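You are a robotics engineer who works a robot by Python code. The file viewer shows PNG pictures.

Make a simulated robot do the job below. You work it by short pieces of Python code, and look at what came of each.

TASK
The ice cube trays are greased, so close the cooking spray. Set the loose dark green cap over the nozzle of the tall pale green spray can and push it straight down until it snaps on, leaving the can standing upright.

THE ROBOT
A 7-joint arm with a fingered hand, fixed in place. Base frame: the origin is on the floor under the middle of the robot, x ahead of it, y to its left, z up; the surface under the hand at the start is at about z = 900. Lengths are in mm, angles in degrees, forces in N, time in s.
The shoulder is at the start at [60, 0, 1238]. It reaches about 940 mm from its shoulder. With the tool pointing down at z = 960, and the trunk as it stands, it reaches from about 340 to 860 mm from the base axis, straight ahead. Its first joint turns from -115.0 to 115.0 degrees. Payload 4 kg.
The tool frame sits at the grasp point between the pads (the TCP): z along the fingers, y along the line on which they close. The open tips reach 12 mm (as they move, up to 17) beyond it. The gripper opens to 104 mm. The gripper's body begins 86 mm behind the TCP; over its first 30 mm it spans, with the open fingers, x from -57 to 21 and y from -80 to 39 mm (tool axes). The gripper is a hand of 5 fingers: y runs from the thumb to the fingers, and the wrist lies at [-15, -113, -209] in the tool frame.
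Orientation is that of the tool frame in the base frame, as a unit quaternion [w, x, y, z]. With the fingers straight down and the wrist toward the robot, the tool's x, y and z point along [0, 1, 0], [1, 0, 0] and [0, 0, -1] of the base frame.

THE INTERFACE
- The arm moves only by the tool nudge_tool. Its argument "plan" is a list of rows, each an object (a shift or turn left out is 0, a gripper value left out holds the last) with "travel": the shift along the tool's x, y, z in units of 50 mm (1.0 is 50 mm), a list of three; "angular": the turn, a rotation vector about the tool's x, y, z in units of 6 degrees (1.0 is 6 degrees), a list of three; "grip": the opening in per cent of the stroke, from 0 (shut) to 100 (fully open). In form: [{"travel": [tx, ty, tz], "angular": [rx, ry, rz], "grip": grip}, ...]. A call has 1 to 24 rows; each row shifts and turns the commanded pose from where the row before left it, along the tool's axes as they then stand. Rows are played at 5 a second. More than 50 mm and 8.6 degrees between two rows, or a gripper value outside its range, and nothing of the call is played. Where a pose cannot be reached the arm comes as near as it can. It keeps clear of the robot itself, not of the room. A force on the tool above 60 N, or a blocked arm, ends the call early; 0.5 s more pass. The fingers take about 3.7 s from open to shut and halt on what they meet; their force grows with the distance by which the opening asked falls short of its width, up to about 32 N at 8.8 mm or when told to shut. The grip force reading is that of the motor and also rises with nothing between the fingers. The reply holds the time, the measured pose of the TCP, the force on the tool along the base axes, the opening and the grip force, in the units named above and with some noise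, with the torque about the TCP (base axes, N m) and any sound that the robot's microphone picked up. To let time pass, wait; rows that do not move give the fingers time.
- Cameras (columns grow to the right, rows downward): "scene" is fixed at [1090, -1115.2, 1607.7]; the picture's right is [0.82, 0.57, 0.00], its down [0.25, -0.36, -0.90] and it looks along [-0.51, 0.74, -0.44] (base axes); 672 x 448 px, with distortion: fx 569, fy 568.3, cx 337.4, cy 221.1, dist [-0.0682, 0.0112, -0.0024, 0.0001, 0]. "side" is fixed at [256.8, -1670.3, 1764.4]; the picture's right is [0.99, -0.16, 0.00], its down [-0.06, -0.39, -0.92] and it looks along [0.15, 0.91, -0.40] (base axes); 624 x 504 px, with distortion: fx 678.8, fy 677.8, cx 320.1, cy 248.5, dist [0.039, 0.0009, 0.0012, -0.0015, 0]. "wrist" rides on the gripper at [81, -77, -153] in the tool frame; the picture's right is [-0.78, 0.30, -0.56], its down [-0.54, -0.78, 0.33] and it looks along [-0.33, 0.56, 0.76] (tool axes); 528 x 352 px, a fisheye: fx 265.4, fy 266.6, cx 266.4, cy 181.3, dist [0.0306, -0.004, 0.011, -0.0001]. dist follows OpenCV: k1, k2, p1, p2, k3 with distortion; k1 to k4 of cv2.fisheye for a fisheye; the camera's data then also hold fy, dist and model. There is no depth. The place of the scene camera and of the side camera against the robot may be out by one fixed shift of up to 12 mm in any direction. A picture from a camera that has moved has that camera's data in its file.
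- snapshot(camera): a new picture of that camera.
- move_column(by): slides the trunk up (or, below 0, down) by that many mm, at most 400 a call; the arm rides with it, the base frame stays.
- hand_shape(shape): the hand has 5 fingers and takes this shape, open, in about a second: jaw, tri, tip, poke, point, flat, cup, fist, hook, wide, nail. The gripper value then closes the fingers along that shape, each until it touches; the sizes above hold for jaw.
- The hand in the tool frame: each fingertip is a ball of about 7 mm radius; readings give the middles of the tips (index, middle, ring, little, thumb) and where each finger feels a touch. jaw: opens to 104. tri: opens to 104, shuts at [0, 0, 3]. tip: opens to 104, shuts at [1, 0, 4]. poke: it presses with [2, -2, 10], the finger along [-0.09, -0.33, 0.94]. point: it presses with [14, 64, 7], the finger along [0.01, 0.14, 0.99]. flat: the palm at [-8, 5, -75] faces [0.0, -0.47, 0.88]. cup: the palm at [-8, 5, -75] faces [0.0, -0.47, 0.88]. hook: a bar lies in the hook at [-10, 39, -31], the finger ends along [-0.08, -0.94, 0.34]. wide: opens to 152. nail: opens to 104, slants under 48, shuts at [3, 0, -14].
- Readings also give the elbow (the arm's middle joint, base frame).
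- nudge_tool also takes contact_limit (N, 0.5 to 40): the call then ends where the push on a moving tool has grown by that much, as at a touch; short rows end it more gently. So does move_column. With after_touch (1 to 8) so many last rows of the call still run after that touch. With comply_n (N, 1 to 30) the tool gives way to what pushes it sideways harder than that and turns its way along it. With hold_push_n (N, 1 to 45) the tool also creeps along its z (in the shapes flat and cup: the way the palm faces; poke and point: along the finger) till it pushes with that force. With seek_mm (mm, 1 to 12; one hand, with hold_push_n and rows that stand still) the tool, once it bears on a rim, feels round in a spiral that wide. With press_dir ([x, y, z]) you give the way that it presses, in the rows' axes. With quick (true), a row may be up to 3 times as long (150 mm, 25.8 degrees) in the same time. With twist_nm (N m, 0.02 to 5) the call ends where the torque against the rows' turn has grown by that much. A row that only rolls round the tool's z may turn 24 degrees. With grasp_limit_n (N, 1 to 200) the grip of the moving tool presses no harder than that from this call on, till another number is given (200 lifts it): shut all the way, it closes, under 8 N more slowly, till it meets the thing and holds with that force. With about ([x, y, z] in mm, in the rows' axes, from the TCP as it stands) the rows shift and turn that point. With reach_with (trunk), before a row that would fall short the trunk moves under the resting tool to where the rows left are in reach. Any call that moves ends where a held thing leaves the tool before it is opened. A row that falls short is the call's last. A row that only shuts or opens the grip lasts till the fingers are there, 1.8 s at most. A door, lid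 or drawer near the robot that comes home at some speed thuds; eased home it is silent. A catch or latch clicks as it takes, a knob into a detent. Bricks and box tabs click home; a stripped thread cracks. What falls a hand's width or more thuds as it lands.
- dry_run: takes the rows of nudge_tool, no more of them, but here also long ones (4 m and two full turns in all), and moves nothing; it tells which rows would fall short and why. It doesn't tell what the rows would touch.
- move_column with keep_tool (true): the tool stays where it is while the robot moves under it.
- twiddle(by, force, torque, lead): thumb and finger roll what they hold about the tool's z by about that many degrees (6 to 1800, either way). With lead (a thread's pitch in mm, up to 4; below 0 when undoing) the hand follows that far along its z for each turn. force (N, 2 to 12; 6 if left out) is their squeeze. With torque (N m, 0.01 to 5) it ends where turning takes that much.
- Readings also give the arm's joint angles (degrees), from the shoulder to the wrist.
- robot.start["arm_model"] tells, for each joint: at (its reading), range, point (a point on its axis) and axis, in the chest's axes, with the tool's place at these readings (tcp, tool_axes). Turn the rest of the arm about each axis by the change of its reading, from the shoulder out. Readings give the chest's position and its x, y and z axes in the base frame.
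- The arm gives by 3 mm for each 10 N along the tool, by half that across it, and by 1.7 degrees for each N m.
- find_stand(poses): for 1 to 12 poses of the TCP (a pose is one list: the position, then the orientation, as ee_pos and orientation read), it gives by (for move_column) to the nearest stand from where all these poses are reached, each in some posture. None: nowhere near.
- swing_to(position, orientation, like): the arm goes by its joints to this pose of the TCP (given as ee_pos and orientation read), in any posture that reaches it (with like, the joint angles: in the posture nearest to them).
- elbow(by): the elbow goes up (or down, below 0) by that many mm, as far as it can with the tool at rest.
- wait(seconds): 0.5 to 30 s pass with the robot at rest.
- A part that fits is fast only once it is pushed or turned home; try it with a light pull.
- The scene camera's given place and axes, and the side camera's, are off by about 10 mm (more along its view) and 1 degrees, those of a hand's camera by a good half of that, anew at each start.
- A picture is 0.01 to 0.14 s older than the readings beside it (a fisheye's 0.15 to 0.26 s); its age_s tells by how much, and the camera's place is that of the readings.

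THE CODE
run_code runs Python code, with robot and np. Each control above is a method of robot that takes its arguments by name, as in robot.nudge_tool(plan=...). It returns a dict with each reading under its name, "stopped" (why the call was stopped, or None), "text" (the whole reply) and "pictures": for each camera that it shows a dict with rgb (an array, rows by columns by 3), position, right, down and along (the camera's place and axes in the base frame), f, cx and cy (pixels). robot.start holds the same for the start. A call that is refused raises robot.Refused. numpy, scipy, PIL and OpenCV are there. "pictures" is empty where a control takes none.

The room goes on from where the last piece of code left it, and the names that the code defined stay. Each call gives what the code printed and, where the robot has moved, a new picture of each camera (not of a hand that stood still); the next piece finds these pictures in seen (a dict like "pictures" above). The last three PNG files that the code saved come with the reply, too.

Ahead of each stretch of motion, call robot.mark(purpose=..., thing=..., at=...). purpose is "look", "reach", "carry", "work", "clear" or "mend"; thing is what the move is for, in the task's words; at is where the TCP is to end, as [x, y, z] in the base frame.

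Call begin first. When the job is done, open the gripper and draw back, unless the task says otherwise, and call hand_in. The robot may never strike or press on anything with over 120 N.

Request:
begin()

```text
The code runs in /workdir/runs/start0.
clock: 0.0
ee_pos: [452.8, -173.6, 1231.8]
orientation: [-0.001, 0.708, 0.706, -0.001]
wrist_force: [0.1, 0.9, 0.2]
ft_torque: [0.03, -0.02, -0.02]
grip_width: 103.7
finger_force: 0.1
shape: jaw
fingertips: [[6.1, 57.1, 2.6], [-11.1, 59.2, 3.4], [-28.3, 59.3, -0.3], [-43.3, 56.5, -19.1], [-0.5, -58.2, 2.0]]
joint angles: [40.5, 2.9, 6.4, 111.7, 32.5, 38.1, -55.2]
elbow: [72.1, -13.3, 1589.3]
trunk travel left (down, up): [-818.0, 172.0]
chest position: [0.7, -1.1, 1237.5]
chest axes: [[1.0, 0.0004, -0.0007], [-0.0004, 1.0, -0.0002], [0.0007, 0.0002, 1.0]]
at 0 s; pictures: scene, wrist, side
```

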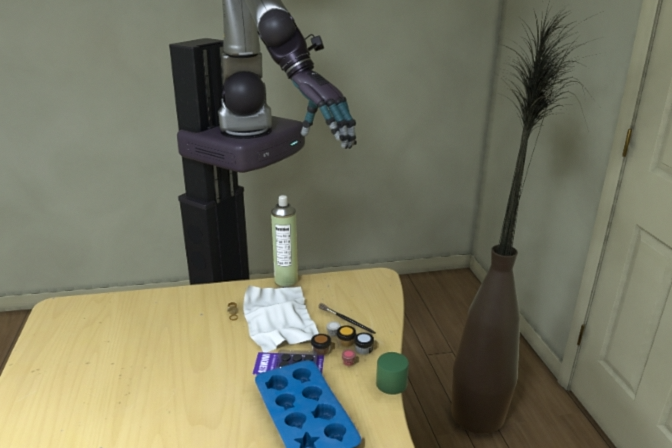

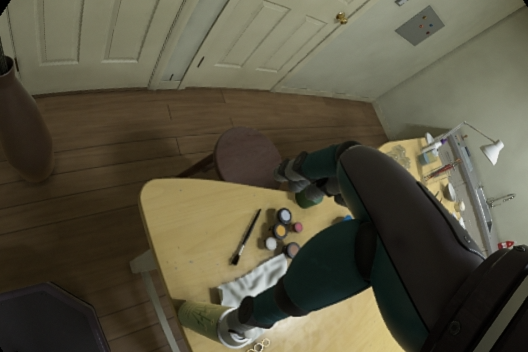

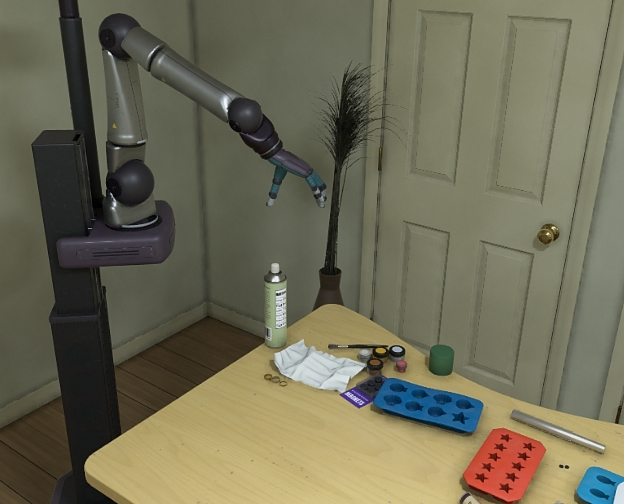

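```python
import cv2, json
from PIL import Image
S=robot.start
print(S.keys())
for k,p in S['pictures'].items():
    print(k,{a:(b if a!='rgb' else b.shape) for a,b in p.items()})
print(S['arm_model'])
def crop(p,x0,y0,x1,y1,s,name):
    im=Image.fromarray(p['rgb']).crop((x0,y0,x1,y1)).resize(((x1-x0)*s,(y1-y0)*s),Image.BICUBIC); im.save(name)
P0=S['pictures']
crop(P0['scene'],240,180,340,300,8,'a.png')
crop(P0['scene'],350,335,430,410,10,'b.png')
crop(P0['side'],235,250,325,360,8,'c.png')
```

```text
dict_keys(['stopped', 'text', 'clock', 'ee_pos', 'orientation', 'wrist_force', 'ft_torque', 'grip_width', 'finger_force', 'shape', 'fingertips', 'joint angles', 'elbow', 'trunk travel left (down, up)', 'chest position', 'chest axes', 'pictures', 'arm_model'])
scene {'position': array([ 1090. , -1115.2,  1607.7]), 'right': array([0.8244, 0.5659, 0.    ]), 'down': array([ 0.2464, -0.359 , -0.9002]), 'along': array([-0.5095,  0.7422, -0.4354]), 'f': 569.0, 'cx': 337.4, 'cy': 221.1, 'fy': 568.3, 'dist': array([-0.0682,  0.0112, -0.0024,  0.0001,  0.    ]), 'model': 'radial', 'age_s': 0.04, 'rgb': (448, 672, 3)}
wrist {'position': array([ 374.2,  -93.4, 1383.2]), 'right': array([ 0.2965, -0.7759,  0.5568]), 'down': array([-0.7769, -0.535 , -0.3319]), 'along': array([ 0.5554, -0.3341, -0.7615]), 'f': 265.4, 'cx': 266.4, 'cy': 181.3, 'fy': 266.6, 'dist': array([ 0.0306, -0.004 ,  0.011 , -0.0001]), 'model': 'fisheye', 'age_s': 0.239, 'rgb': (352, 528, 3)}
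side {'position': array([  256.8, -1670.3,  1764.4]), 'right': array([ 0.9867, -0.1625,  0.    ]), 'down': array([-0.0643, -0.3902, -0.9185]), 'along': array([ 0.1492,  0.9063, -0.3955]), 'f': 678.8, 'cx': 320.1, 'cy': 248.5, 'fy': 677.8, 'dist': array([ 0.039 ,  0.0009,  0.0012, -0.0015,  0.    ]), 'model': 'radial', 'age_s': 0.03, 'rgb': (504, 624, 3)}
{'at': [40.49, 2.93, 6.45, 111.69, 32.53, 38.13, -55.2], 'range': [[-112.0, 112.0], [-18.0, 155.0], [-147.0, 147.0], [2.0, 152.0], [-164.0, 164.0], [-115.0, 115.0], [-172.0, 172.0]], 'point': [[59.2, -0.2, -99.8], [59.1, -0.2, 0.2], [63.1, -3.7, 105.0], [72.5, -11.9, 349.7], [157.0, -68.7, 303.1], [336.7, -189.3, 204.1], [378.8, -189.4, 148.2]], 'axis': [[0.0007, 0.0002, -1.0], [0.6493, 0.7605, 0.0006], [0.0382, -0.0334, 0.9987], [0.5599, 0.8285, 0.0063], [0.755, -0.507, -0.4159], [0.6556, 0.5708, 0.4943], [0.602, -0.0001, -0.7985]], 'slides': [False, False, False, False, False, False, False], 'tcp': [450.2, -174.4, -5.1], 'tool_axes': [[0.0, 1.0, -0.0001], [1.0, 0.0, 0.0003], [0.0003, -0.0001, -1.0]]}
at 0 s; pictures: a.png, b.png, c.png
```

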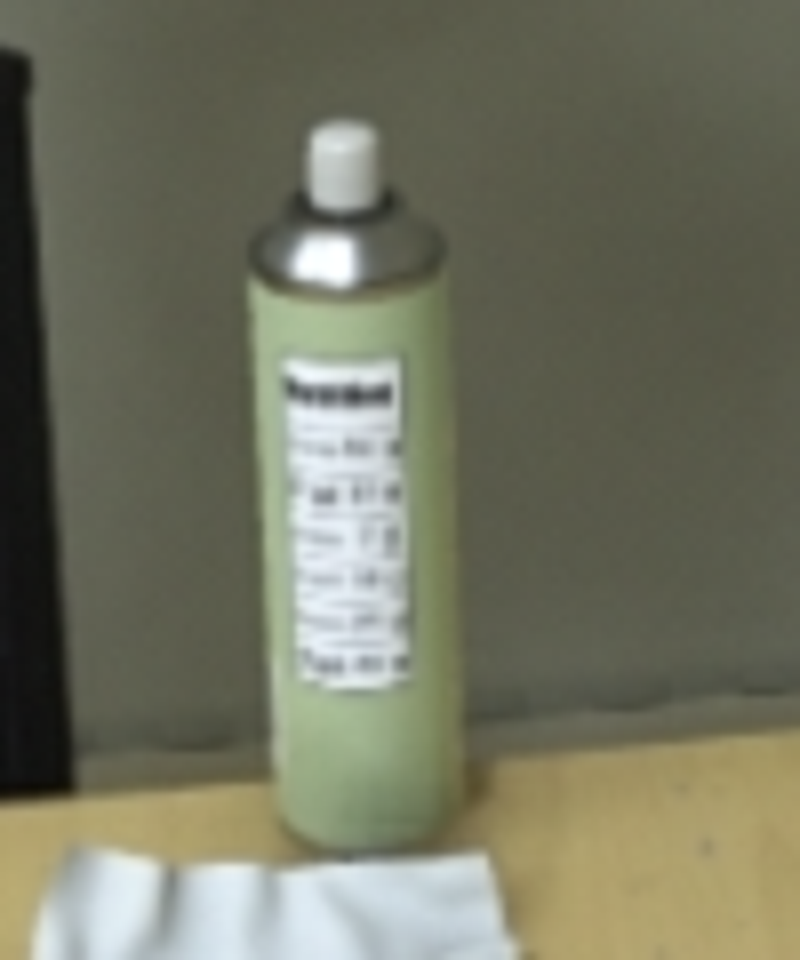

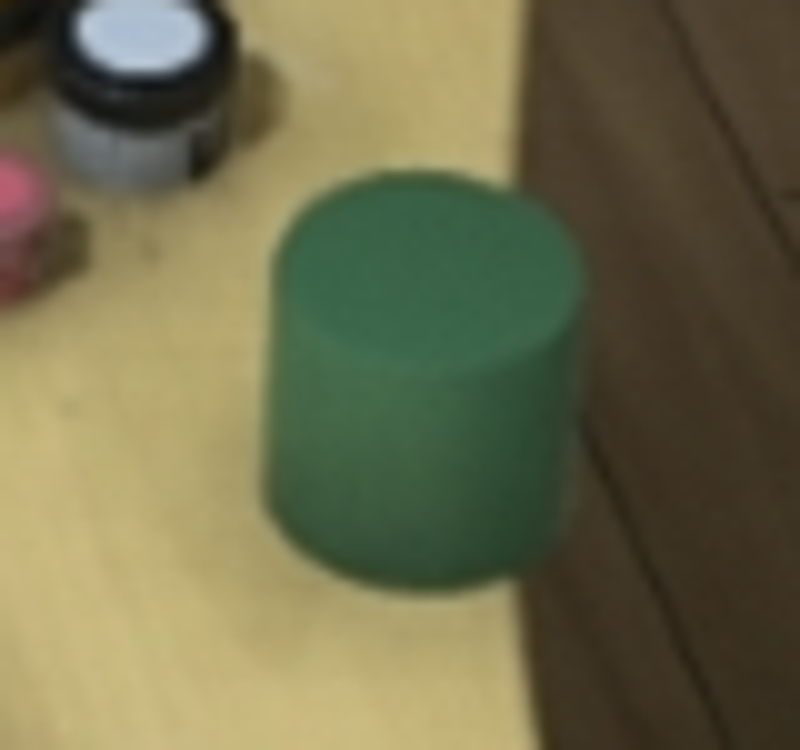

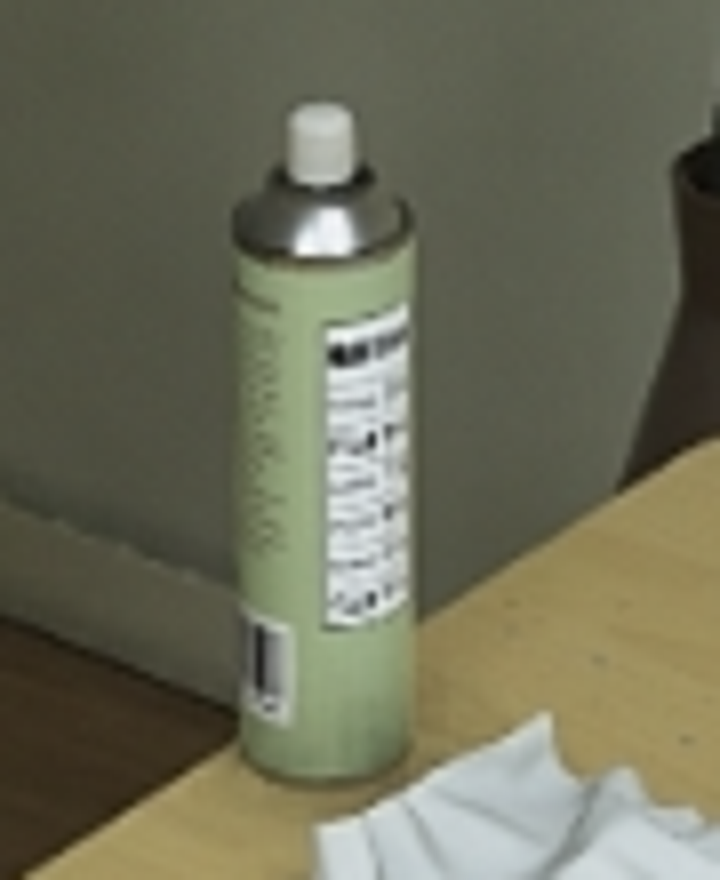

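```python
def avg(cam,n=6):
    ps=[robot.snapshot(camera=cam)['pictures'][cam] for i in range(n)]
    p=dict(ps[-1]); p['rgb']=np.clip(np.mean([q['rgb'].astype(float) for q in ps],0)+.5,0,255).astype(np.uint8)
    for k in ['position','right','down','along']: p[k]=np.mean([q[k] for q in ps],0)
    return p
A0={c:avg(c) for c in ['scene','side','wrist']}
crop(A0['side'],410,330,480,390,10,'a.png')
crop(A0['wrist'],160,130,380,352,5,'b.png')
crop(A0['scene'],280,70,380,170,8,'c.png')
```

```text
at 0 s; pictures: a.png, b.png, c.png
```

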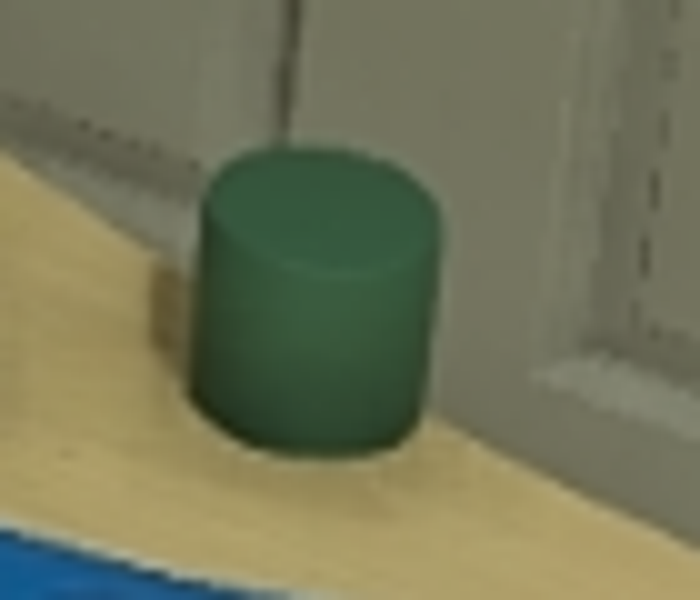

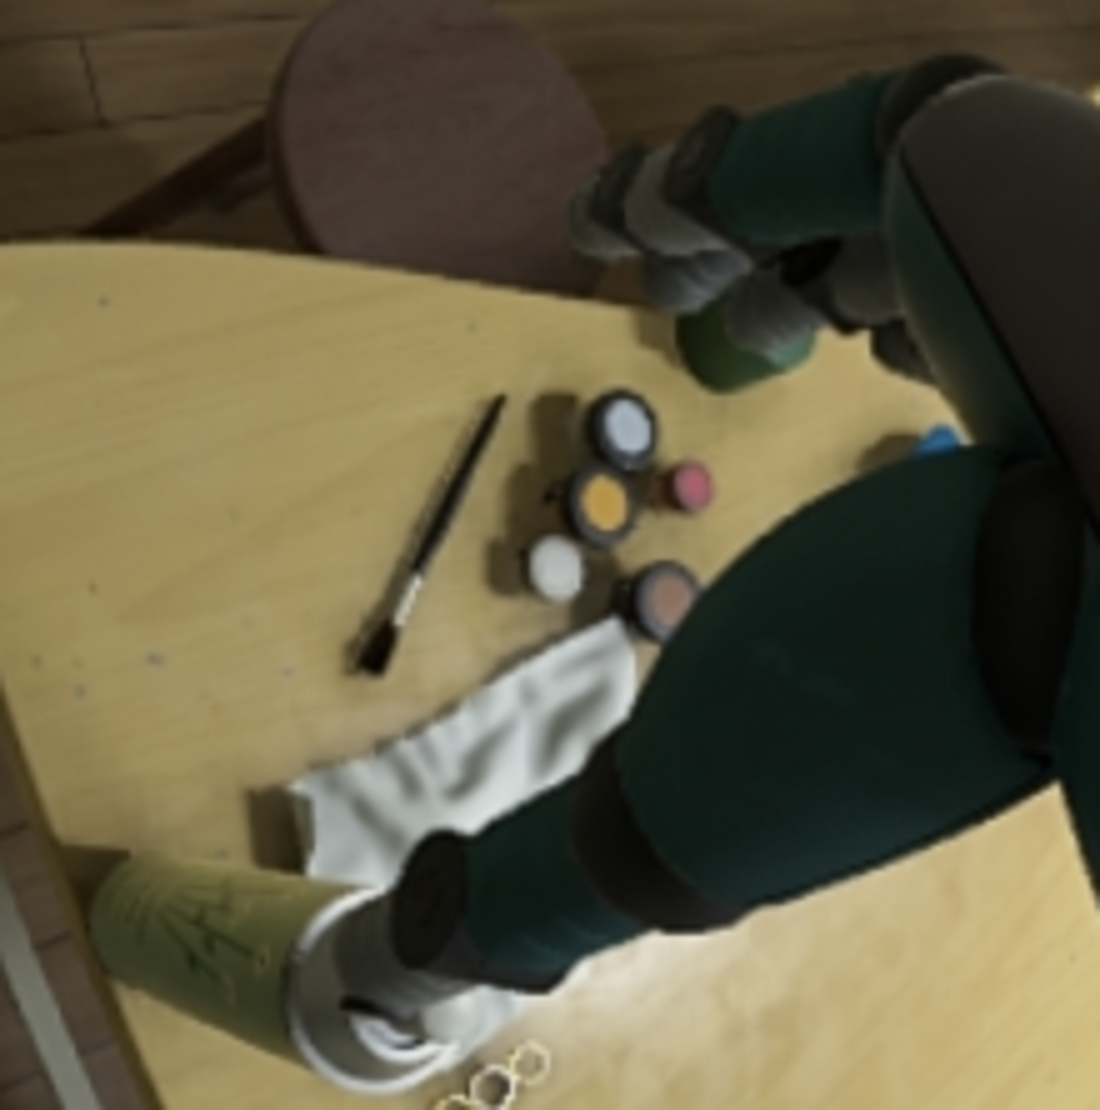

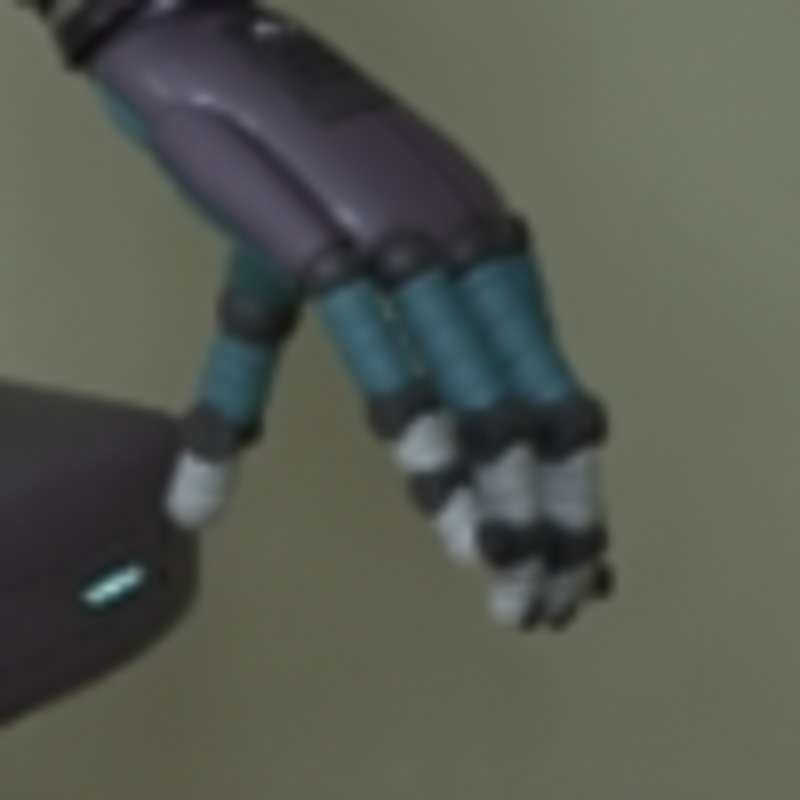

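```python
from scipy.spatial.transform import Rotation as Rot
from scipy.optimize import least_squares
from PIL import ImageDraw
def Rc(p):
    M=np.array([p['right'],p['down'],p['along']],float); u,s,v=np.linalg.svd(M); return u@v
def proj(p,X):
    X=np.atleast_2d(X).astype(float); c=(X-p['position'])@Rc(p).T
    d=p['dist']
    if p['model']=='fisheye':
        r=np.hypot(c[:,0],c[:,1]); th=np.arctan2(r,c[:,2]); td=th*(1+d[0]*th**2+d[1]*th**4+d[2]*th**6+d[3]*th**8)
        x=c[:,0]/r*td; y=c[:,1]/r*td
    else:
        a=c[:,0]/c[:,2]; b=c[:,1]/c[:,2]; r2=a*a+b*b; k=1+d[0]*r2+d[1]*r2**2+d[4]*r2**3
        x=a*k+2*d[2]*a*b+d[3]*(r2+2*a*a); y=b*k+d[2]*(r2+2*b*b)+2*d[3]*a*b
    return np.stack([p['f']*x+p['cx'],p['fy']*y+p['cy']],1)
def ray(p,uv):
    K=np.array([[p['f'],0,p['cx']],[0,p['fy'],p['cy']],[0,0,1.]]); q=np.array([[uv]],float)
    n=(cv2.fisheye.undistortPoints(q,K,np.array(p['dist'])) if p['model']=='fisheye' else cv2.undistortPoints(q,K,np.array(p['dist'])))[0,0]
    v=np.array([n[0],n[1],1])@Rc(p); return v/np.linalg.norm(v)
def tri(obs):
    A=np.zeros((3,3));b=np.zeros(3)
    for p,uv in obs:
        v=ray(p,uv);M=np.eye(3)-np.outer(v,v);A+=M;b+=M@p['position']
    X=np.linalg.solve(A,b); return X,[np.round(proj(p,X)[0]-uv,1) for p,uv in obs]
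def onz(p,uv,z):
    v=ray(p,uv); return p['position']+v*(z-p['position'][2])/v[2]
def px(x0,y0,s,X,Y): return np.array([x0+X/s-.5,y0+Y/s-.5])
def Rq(q): return Rot.from_quat([q[1],q[2],q[3],q[0]]).as_matrix()
np.set_printoptions(precision=2,suppress=True)
sc,sd,wr=A0['scene'],A0['side'],A0['wrist']
print('nozzle top',tri([(sc,px(240,180,8,343,135)),(sd,px(235,250,8,321,116))]))
print('rim',tri([(sc,px(240,180,8,348,248)),(sd,px(235,250,8,323,222))]))
print('base',tri([(sc,px(240,180,8,371,797)),(sd,px(235,250,8,327,742))]))
print('cap top',tri([(sc,px(350,335,10,428,270)),(sd,px(410,330,10,321,210))]))
print('cap bot',tri([(sc,px(350,335,10,415,490)),(sd,px(410,330,10,306,393))]))
def over(p,box,s,name,pts=[],lines=[]):
    x0,y0,x1,y1=box
    im=Image.fromarray(p['rgb']).crop(box).resize(((x1-x0)*s,(y1-y0)*s),Image.BICUBIC); d=ImageDraw.Draw(im)
    for X in pts:
        u=(proj(p,X)[0]+.5-[x0,y0])*s; d.ellipse([u[0]-3,u[1]-3,u[0]+3,u[1]+3],fill='red')
    for L in lines:
        u=(proj(p,L)+.5-[x0,y0])*s; d.line([tuple(a) for a in u],fill='red',width=1)
    im.save(name)
tips=np.array(S['fingertips'])@Rq(S['orientation']).T+S['ee_pos']
over(sc,(280,70,380,170),8,'a.png',tips)
over(sd,(250,130,350,230),8,'b.png',tips)
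over(wr,(160,130,380,352),5,'c.png',tips)
```

```text
nozzle top (array([ 380.7 , -285.49, 1134.64]), [array([-0.4,  2.3]), array([-0.4, -2.1])])
rim (array([ 380.32, -285.21, 1101.79]), [array([-0.4,  2.3]), array([-0.4, -2.2])])
base (array([ 377.06, -282.54,  930.13]), [array([-0.3,  2.1]), array([-0.5, -2. ])])
cap top (array([ 733.08, -429.73,  962.25]), [array([-0.4,  3.1]), array([-0.9, -2.3])])
cap bot (array([ 733.15, -429.79,  913.63]), [array([-0.3,  2.7]), array([-0.8, -2. ])])
at 0 s; pictures: a.png, b.png, c.png
```

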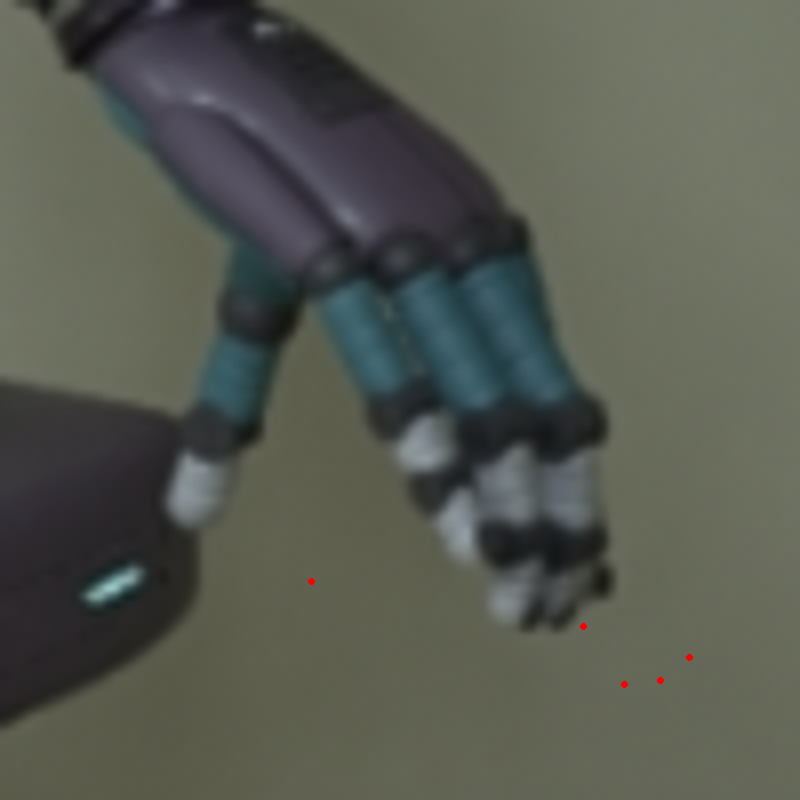

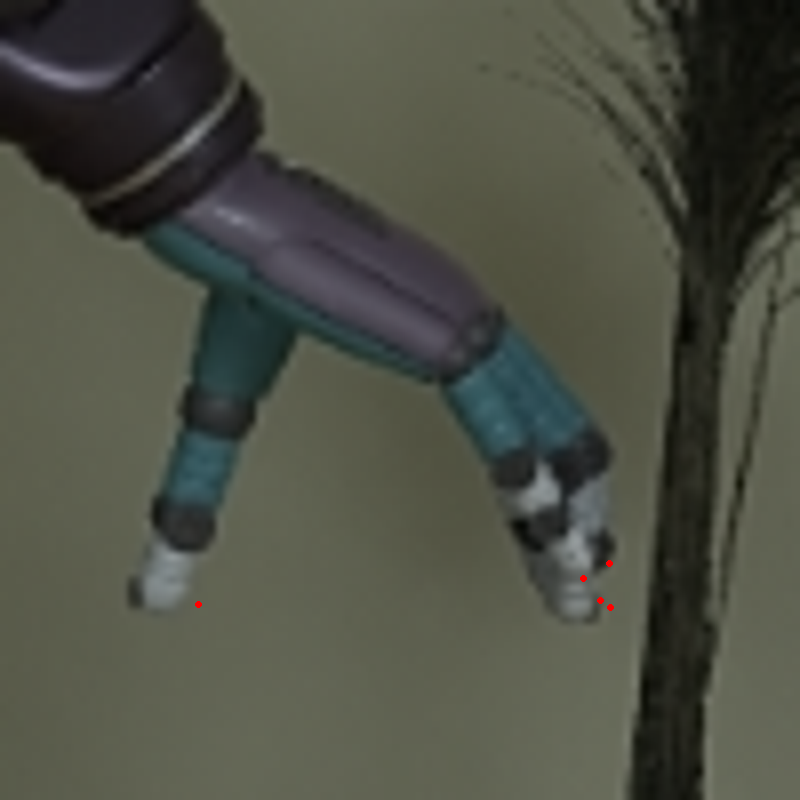

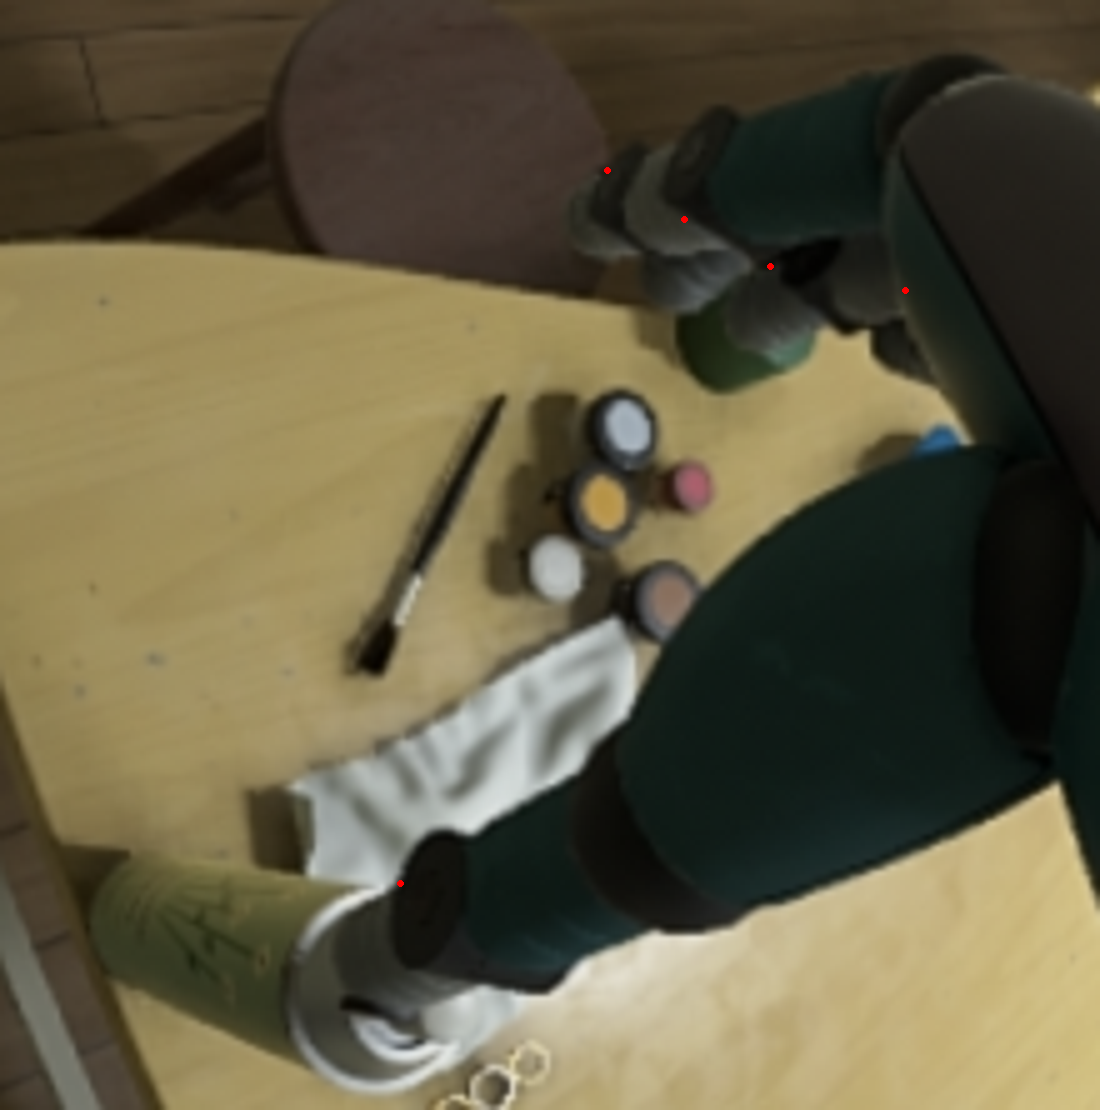

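```python
crop(sc,220,275,400,395,7,'a.png')
crop(sd,255,320,425,420,7,'b.png')
crop(wr,205,195,325,352,7,'c.png')
```

```text
at 0 s; pictures: a.png, b.png, c.png
```

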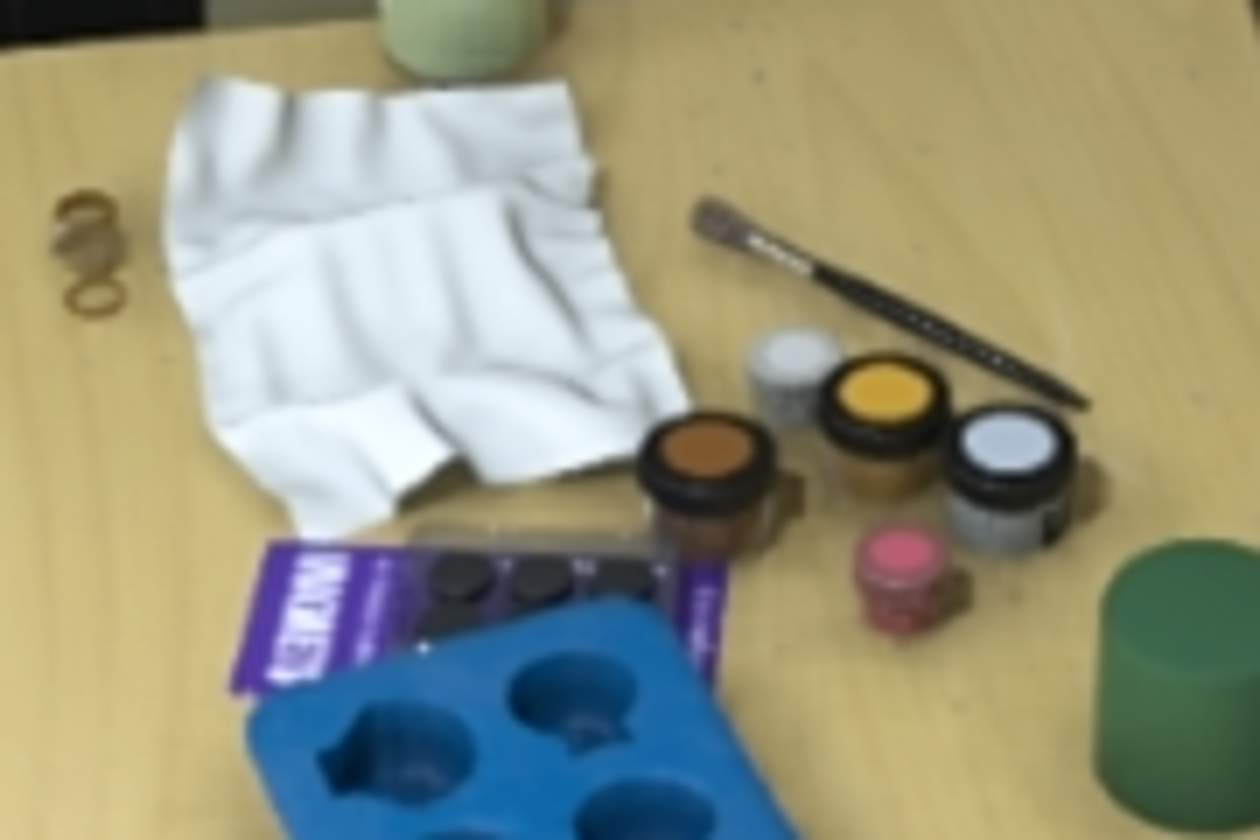

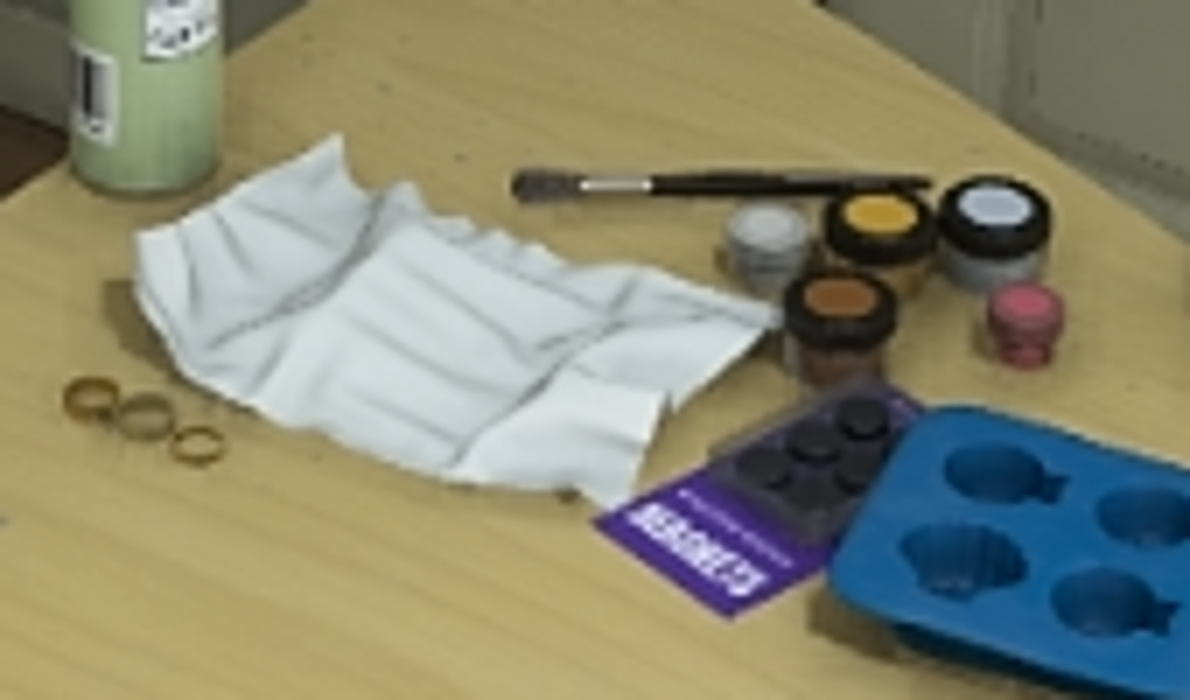

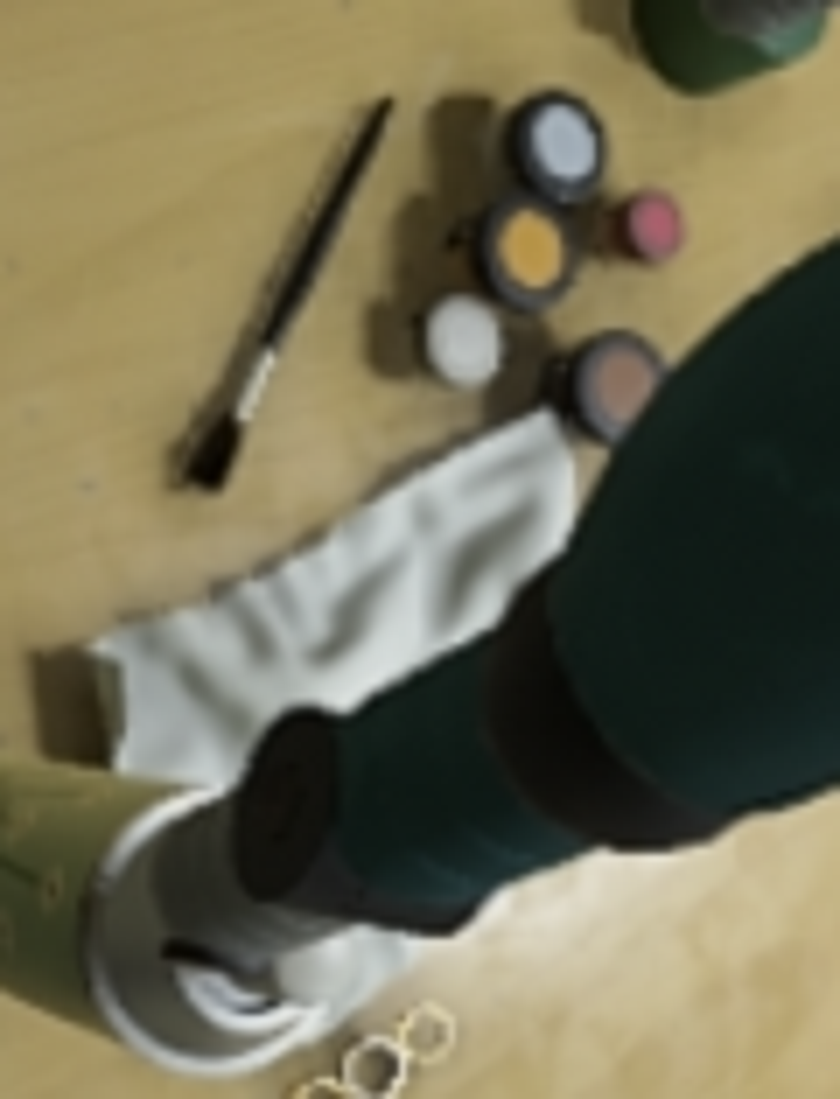

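```python
def corr(p,c):
    q=dict(p); R=Rc(p); R2=Rot.from_rotvec(np.radians(c[3:])).as_matrix()@R
    q['position']=p['position']+c[:3]@R; q['right'],q['down'],q['along']=R2; return q
a=lambda X,Y:px(220,275,7,X,Y); b=lambda X,Y:px(255,320,7,X,Y); c=lambda X,Y:px(205,195,7,X,Y)
F={}  # name -> list of (cam, pic, uv, sigma)
def add(n,cam,p,uv,s=.4): F.setdefault(n,[]).append((cam,p,np.array(uv,float),s))
for n,ua,ub,uc,s in [
 ('blue',(1009,443),(995,204),(563,143),.3),('yellow',(884,391),(881,213),(531,248),.3),('pink',(902,550),(1026,299),(656,225),.4),
 ('brown',(706,447),(841,296),(622,384),.35),('white',(796,352),(768,222),(465,340),.5),('btip',(1090,407),(934,184),(390,98),.7),
 ('ferr',(815,270),(652,185),(268,348),.6),('clothc',(566,82),(340,132),(88,648),.7),('ring3',(95,297),(198,444),(427,1032),.4),
 ('ring2',(91,248),(144,417),(375,1068),.5),('speck',(758,75),(461,157),(87,485),.4),('card1',(268,541),(591,521),None,.5),('card2',(229,693),(730,620),None,.5)]:
    add(n,'scene',sc,a(*ua),s); add(n,'side',sd,b(*ub),s)
    if uc: add(n,'wrist',wr,c(*uc),s)
add('noz','scene',sc,px(240,180,8,343,135)); add('noz','side',sd,px(235,250,8,321,116))
add('rim','scene',sc,px(240,180,8,348,248),.5); add('rim','side',sd,px(235,250,8,323,222),.5); add('rim','wrist',wr,c(222,932),1.5)
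add('base','scene',sc,px(240,180,8,371,797),.8); add('base','side',sd,px(235,250,8,327,742),.8)
add('cap','scene',sc,px(350,335,10,428,270),.3); add('cap','side',sd,px(410,330,10,321,210),.3)
K=[] # known points
K+=[('scene',sc,tips[4],px(280,70,8,194,503),.6),('scene',sc,tips[2],px(280,70,8,513,603),.7),('scene',sc,tips[3],px(280,70,8,466,538),1)]
K+=[('side',sd,tips[4],px(250,130,8,161,590),.6),('side',sd,tips[2],px(250,130,8,574,597),.8)]
K+=[('wrist',wr,tips[4],c(225,885),2),('wrist',wr,tips[0],px(160,130,5,606,217),1.5),('wrist',wr,tips[1],px(160,130,5,680,274),1.5),('wrist',wr,tips[2],px(160,130,5,762,313),1.5)]
cams=['scene','side','wrist']
def BA(extra=None,verbose=True):
    names=[n for n in F if len(F[n])>1]
    X0=np.array([tri([(o[1],o[2]) for o in F[n]])[0] for n in names])
    def res(v):
        C=dict(zip(cams,v[:18].reshape(3,6))); X=dict(zip(names,v[18:].reshape(-1,3))); r=[]
        cache={}
        def cp(cam,p):
            if id(p) not in cache: cache[id(p)]=corr(p,C[cam])
            return cache[id(p)]
        for n in names:
            for cam,p,uv,s in F[n]: r+=list((proj(cp(cam,p),X[n])[0]-uv)/s)
        for cam,p,Y,uv,s in K: r+=list((proj(cp(cam,p),Y)[0]-uv)/s)
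        r+=list(C['scene']/[11,11,16,1,1,1])+list(C['side']/[11,11,16,1,1,1])+list(C['wrist']/[5,5,7,.6,.6,.6])
        r+=list((X['noz']-X['base'])[:2]/1)+list((X['noz']-X['rim'])[:2]/.5)
        zt=X['speck'][2]
        r+=[(X['card1'][2]-zt-1)/1,(X['card2'][2]-zt-1)/1,(X['ring3'][2]-zt-1.5)/1,(X['base'][2]-zt)/3,(X['blue'][2]-X['brown'][2])/1,(zt-900)/10]
        if extra: r+=extra(X,C)
        return np.array(r)
    o=least_squares(res,np.r_[np.zeros(18),X0.ravel()],loss='soft_l1',f_scale=2)
    sg=np.sqrt(np.diag(np.linalg.inv(o.jac.T@o.jac)))
    C=dict(zip(cams,o.x[:18].reshape(3,6))); X=dict(zip(names,o.x[18:].reshape(-1,3)))
    if verbose:
        print('cost',o.cost,len(o.fun)-len(o.x)); print(C)
        for i,n in enumerate(names): print(n,X[n],sg[18+3*i:21+3*i],[np.round(proj(corr(p,C[cam]),X[n])[0]-uv,1).tolist() for cam,p,uv,s in F[n]])
        print([(cam,np.round(proj(corr(p,C[cam]),Y)[0]-uv,1).tolist()) for cam,p,Y,uv,s in K])
    return C,X
C,X=BA()
```

```text
cost 92.99631325896581 69
{'scene': array([11.37,  1.6 ,  7.8 ,  0.9 , -0.84, -0.33]), 'side': array([ 0.88,  0.73,  4.02,  0.06, -0.4 ,  0.79]), 'wrist': array([ 0.03, -9.56,  2.48,  0.32, -0.35,  0.11])}
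blue [ 666.57 -366.32  929.44] [2.37 2.65 2.65] [[-0.1, -0.3], [0.2, 0.1], [-0.0, -0.0]]
yellow [ 627.3  -366.51  929.69] [2.24 2.56 2.58] [[0.1, -0.0], [-0.0, 0.0], [0.0, 0.1]]
pink [ 663.32 -414.28  923.87] [2.52 2.9  2.79] [[-0.1, -0.0], [-0.1, 0.1], [0.0, -0.2]]
brown [ 601.89 -413.98  930.19] [2.32 2.73 2.6 ] [[0.4, 0.1], [-0.2, 0.1], [0.1, 0.3]]
white [ 591.94 -357.55  923.05] [2.22 2.57 2.65] [[-0.0, -0.3], [0.2, 0.3], [-0.0, -0.0]]
btip [ 661.07 -313.59  904.96] [2.5  2.79 3.01] [[-0.4, -0.2], [0.2, 0.3], [-0.1, -0.5]]
ferr [ 563.96 -304.32  907.56] [2.15 2.48 2.74] [[0.4, -0.2], [0.0, 0.2], [0.1, 0.4]]
clothc [ 458.66 -280.33  922.25] [2.07 2.4  2.64] [[1.8, -0.2], [-0.5, 0.4], [0.4, 0.5]]
ring3 [ 394.26 -431.01  905.72] [2.38 2.77 2.61] [[0.1, -0.3], [0.0, 0.2], [0.1, 0.0]]
ring2 [ 379.01 -415.97  907.47] [2.38 2.75 2.68] [[0.1, 0.0], [0.0, 0.0], [0.0, 0.1]]
speck [ 504.2  -267.36  904.59] [2.03 2.26 2.6 ] [[-5.0, 11.4], [0.0, -1.0], [-0.4, -0.6]]
card1 [ 508.03 -486.91  905.38] [2.55 3.16 2.68] [[-0.1, -0.1], [0.1, 0.0]]
card2 [ 539.43 -539.09  905.3 ] [2.73 3.41 2.71] [[-0.1, 0.3], [-0.0, -0.5]]
noz [ 396.32 -257.85 1111.82] [1.32 1.84 1.45] [[-0.1, -0.0], [0.0, 0.0]]
rim [ 396.32 -257.88 1078.58] [1.34 1.82 1.62] [[-0.1, 0.1], [-0.1, -0.1], [-0.2, -0.7]]
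base [ 396.1  -257.93  905.11] [1.67 2.08 2.85] [[0.2, 0.3], [0.1, -0.2]]
cap [ 754.95 -417.64  949.48] [2.79 3.19 2.91] [[-0.0, 0.1], [-0.1, -0.2]]
[('scene', [0.3, -0.5]), ('scene', [-0.4, -0.1]), ('scene', [0.1, 0.6]), ('side', [-0.0, -0.0]), ('side', [0.1, 0.3]), ('wrist', [1.3, -1.3]), ('wrist', [-1.1, 0.8]), ('wrist', [-0.5, -1.0]), ('wrist', [0.5, 0.5])]
at 0 s; pictures: none, as the robot has not moved
```

```python
F['speck']=[o for o in F['speck'] if o[0]!='scene']; F['clothc']=[o for o in F['clothc'] if o[0]!='scene']
C,X=BA()
def circ(c,r,n=60,R=np.eye(3)):
    t=np.linspace(0,2*np.pi,n); return np.array(c)+r*np.stack([np.cos(t),np.sin(t),0*t],1)@R.T
sc2,sd2,wr2=corr(sc,C['scene']),corr(sd,C['side']),corr(wr,C['wrist'])
L=[circ(X['cap'],26.5),circ(X['cap']-[0,0,48],26.5)]
over(sc2,(350,335,430,410),10,'a.png',lines=L)
over(sd2,(410,330,480,390),10,'b.png',lines=L)
L=[circ(X['noz'],10),circ(X['rim'],26.5),circ(X['base'],26.5)]
over(sc2,(240,180,340,300),8,'c.png',lines=L)
```

```text
cost 10.132484602759002 65
{'scene': array([ 8.48,  9.62,  7.96,  0.49, -1.03,  0.02]), 'side': array([ 1.35,  0.78,  3.79,  0.05, -0.4 ,  0.93]), 'wrist': array([ 0.37, -8.52,  2.92,  0.06, -0.26, -0.02])}
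blue [ 667.95 -364.92  929.16] [2.34 2.6  2.64] [[-0.1, -0.2], [0.2, 0.1], [-0.0, -0.1]]
yellow [ 628.68 -365.13  929.38] [2.21 2.51 2.58] [[0.1, 0.0], [-0.0, -0.0], [0.0, 0.1]]
pink [ 664.81 -412.89  923.44] [2.48 2.85 2.78] [[-0.1, 0.0], [-0.1, 0.1], [0.1, -0.2]]
brown [ 603.35 -412.63  929.68] [2.28 2.68 2.6 ] [[0.3, 0.1], [-0.2, 0.1], [0.1, 0.2]]
white [ 593.32 -356.12  922.71] [2.18 2.53 2.64] [[-0.1, -0.2], [0.1, 0.2], [-0.1, -0.1]]
btip [ 662.42 -312.07  905.01] [2.48 2.75 2.99] [[-0.5, -0.1], [0.2, 0.1], [-0.1, -0.5]]
ferr [ 565.29 -302.85  907.44] [2.12 2.44 2.72] [[0.3, 0.0], [0.0, -0.0], [0.0, 0.3]]
clothc [ 460.8  -278.14  921.78] [2.06 2.38 2.86] [[-0.2, 0.0], [0.1, -0.1]]
ring3 [ 395.83 -429.41  904.31] [2.33 2.74 2.59] [[-0.0, -0.2], [0.1, 0.2], [-0.1, 0.0]]
ring2 [ 380.58 -414.45  906.37] [2.33 2.73 2.66] [[-0.0, 0.1], [0.1, -0.1], [-0.1, 0.1]]
speck [ 505.18 -268.03  902.63] [1.97 2.21 2.55] [[0.0, -0.1], [0.0, 0.0]]
card1 [ 509.57 -484.79  903.63] [2.5  3.09 2.65] [[0.0, -0.1], [0.0, 0.1]]
card2 [ 541.16 -537.17  903.53] [2.69 3.34 2.67] [[-0.1, 0.2], [-0.1, -0.3]]
noz [ 396.96 -256.99 1111.35] [1.31 1.83 1.44] [[0.0, 0.0], [0.0, -0.0]]
rim [ 396.97 -257.03 1078.18] [1.32 1.81 1.62] [[-0.1, 0.1], [-0.1, -0.2], [-0.4, -0.7]]
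base [ 396.96 -256.81  904.47] [1.64 2.07 2.88] [[-0.2, 0.7], [-0.0, -0.3]]
cap [ 756.4  -416.76  949.51] [2.77 3.14 2.9 ] [[-0.0, 0.1], [-0.0, -0.1]]
[('scene', [0.3, -0.3]), ('scene', [-0.4, -0.0]), ('scene', [0.2, 0.7]), ('side', [-0.1, -0.1]), ('side', [-0.0, 0.3]), ('wrist', [1.3, -1.1]), ('wrist', [-1.1, 0.7]), ('wrist', [-0.4, -1.1]), ('wrist', [0.6, 0.4])]
at 0 s; pictures: a.png, b.png, c.png
```

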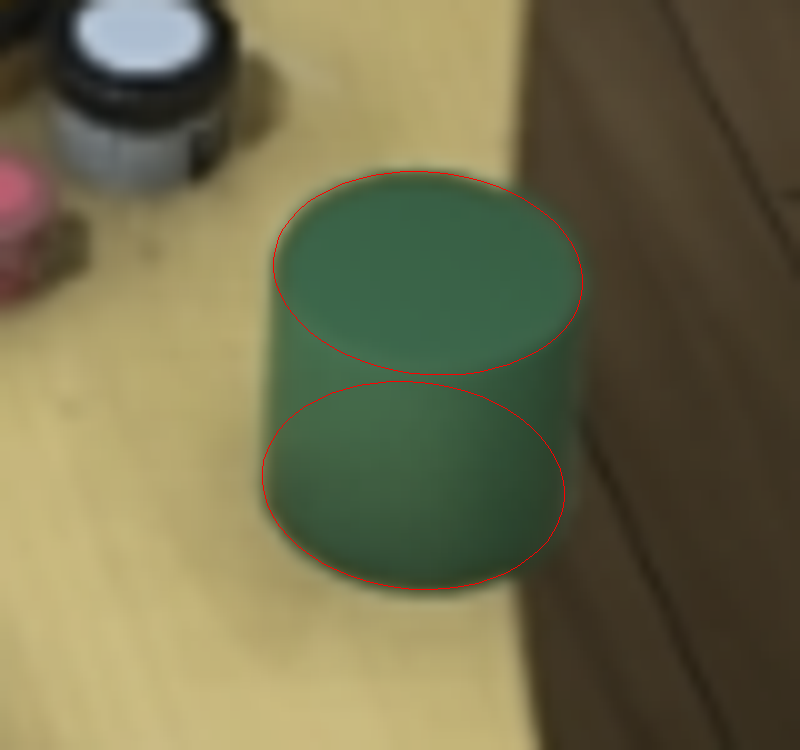

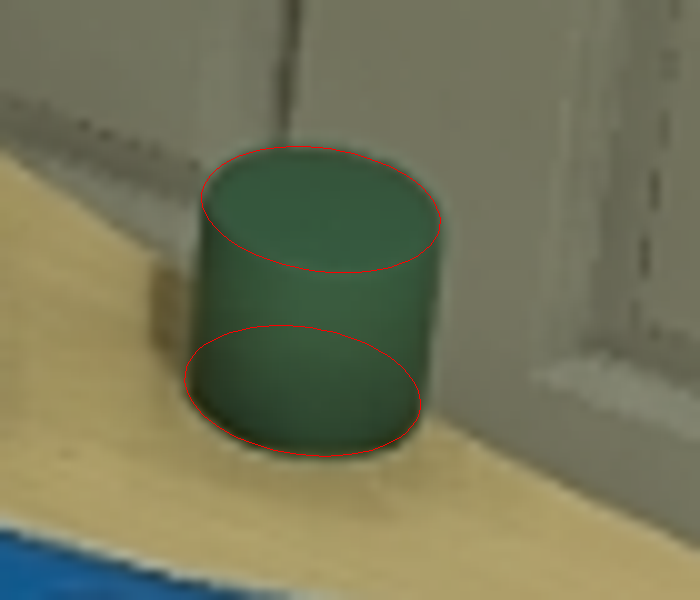

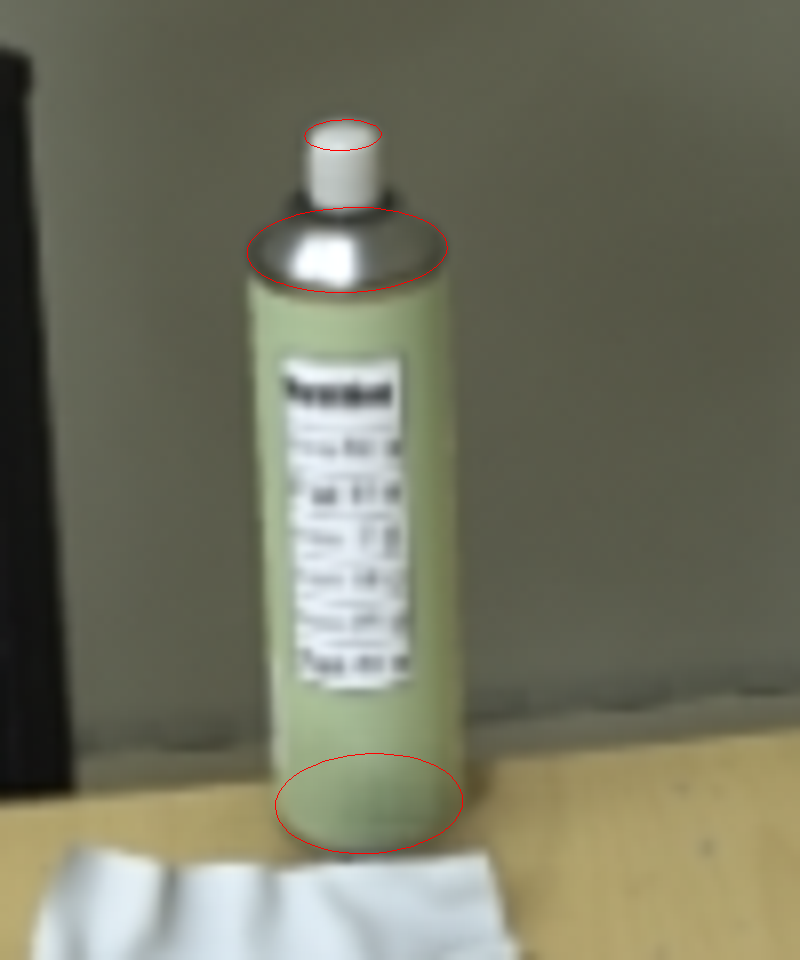

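```python
def Rdown(yaw):
    return Rot.from_euler('z',yaw,degrees=True).as_matrix()@np.array([[0,1,0],[1,0,0],[0,0,-1.]]).T
def quat(R):
    q=Rot.from_matrix(R).as_quat(); return [float(q[3]),float(q[0]),float(q[1]),float(q[2])]
def rows_from(p0,R0,poses,grips=None):
    rows=[];p=np.array(p0,float);R=R0
    for i,(p1,R1) in enumerate(poses):
        r={'travel':(R.T@(np.array(p1)-p)/50).tolist(),'angular':(np.degrees(Rot.from_matrix(R.T@R1).as_rotvec())/6).tolist()}
        if grips is not None and grips[i] is not None: r['grip']=float(grips[i])
        rows.append(r);p=np.array(p1,float);R=R1
    return rows
def show(r):
    print(r['text'])
p0=np.array(S['ee_pos']);R0=Rq(S['orientation'])
for yaw in [-20,-32,-40]:
    Rg=Rdown(yaw)
    print(yaw,robot.find_stand(poses=[[757,-415,936]+quat(Rg),[757,-415,1010]+quat(Rg),[397,-257,1170]+quat(Rg),[397,-257,1100]+quat(Rg)])['text'])
    print(robot.dry_run(plan=rows_from(p0,R0,[([757,-415,1000],Rg),([757,-415,936],Rg),([740,-405,1020],Rg),([397,-257,1170],Rg),([397,-257,1100],Rg)]))['text'])
```

```text
-20 by: None
would fall short: row 2 (row 2: joint 4 at its end (1 is at the shoulder); short by 43.0 mm and 0.0 degrees; another posture of the arm reaches the last pose; with reach_with the robot looks for a place from which the rows are in reach)
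fingertips at the last pose, as now bent (base frame): [[452.0, -272.0, 1098.0], [448.0, -288.0, 1097.0], [442.0, -304.0, 1101.0], [435.0, -317.0, 1120.0], [340.0, -238.0, 1098.0]]
-32 by: None
every row is in reach
fingertips at the last pose, as now bent (base frame): [[448.0, -283.0, 1098.0], [440.0, -298.0, 1097.0], [431.0, -313.0, 1101.0], [422.0, -324.0, 1120.0], [346.0, -227.0, 1098.0]]
-40 by: None
every row is in reach
fingertips at the last pose, as now bent (base frame): [[444.0, -290.0, 1098.0], [434.0, -304.0, 1097.0], [423.0, -317.0, 1101.0], [412.0, -327.0, 1120.0], [350.0, -220.0, 1098.0]]
at 0 s; pictures: scene, wrist, side
```

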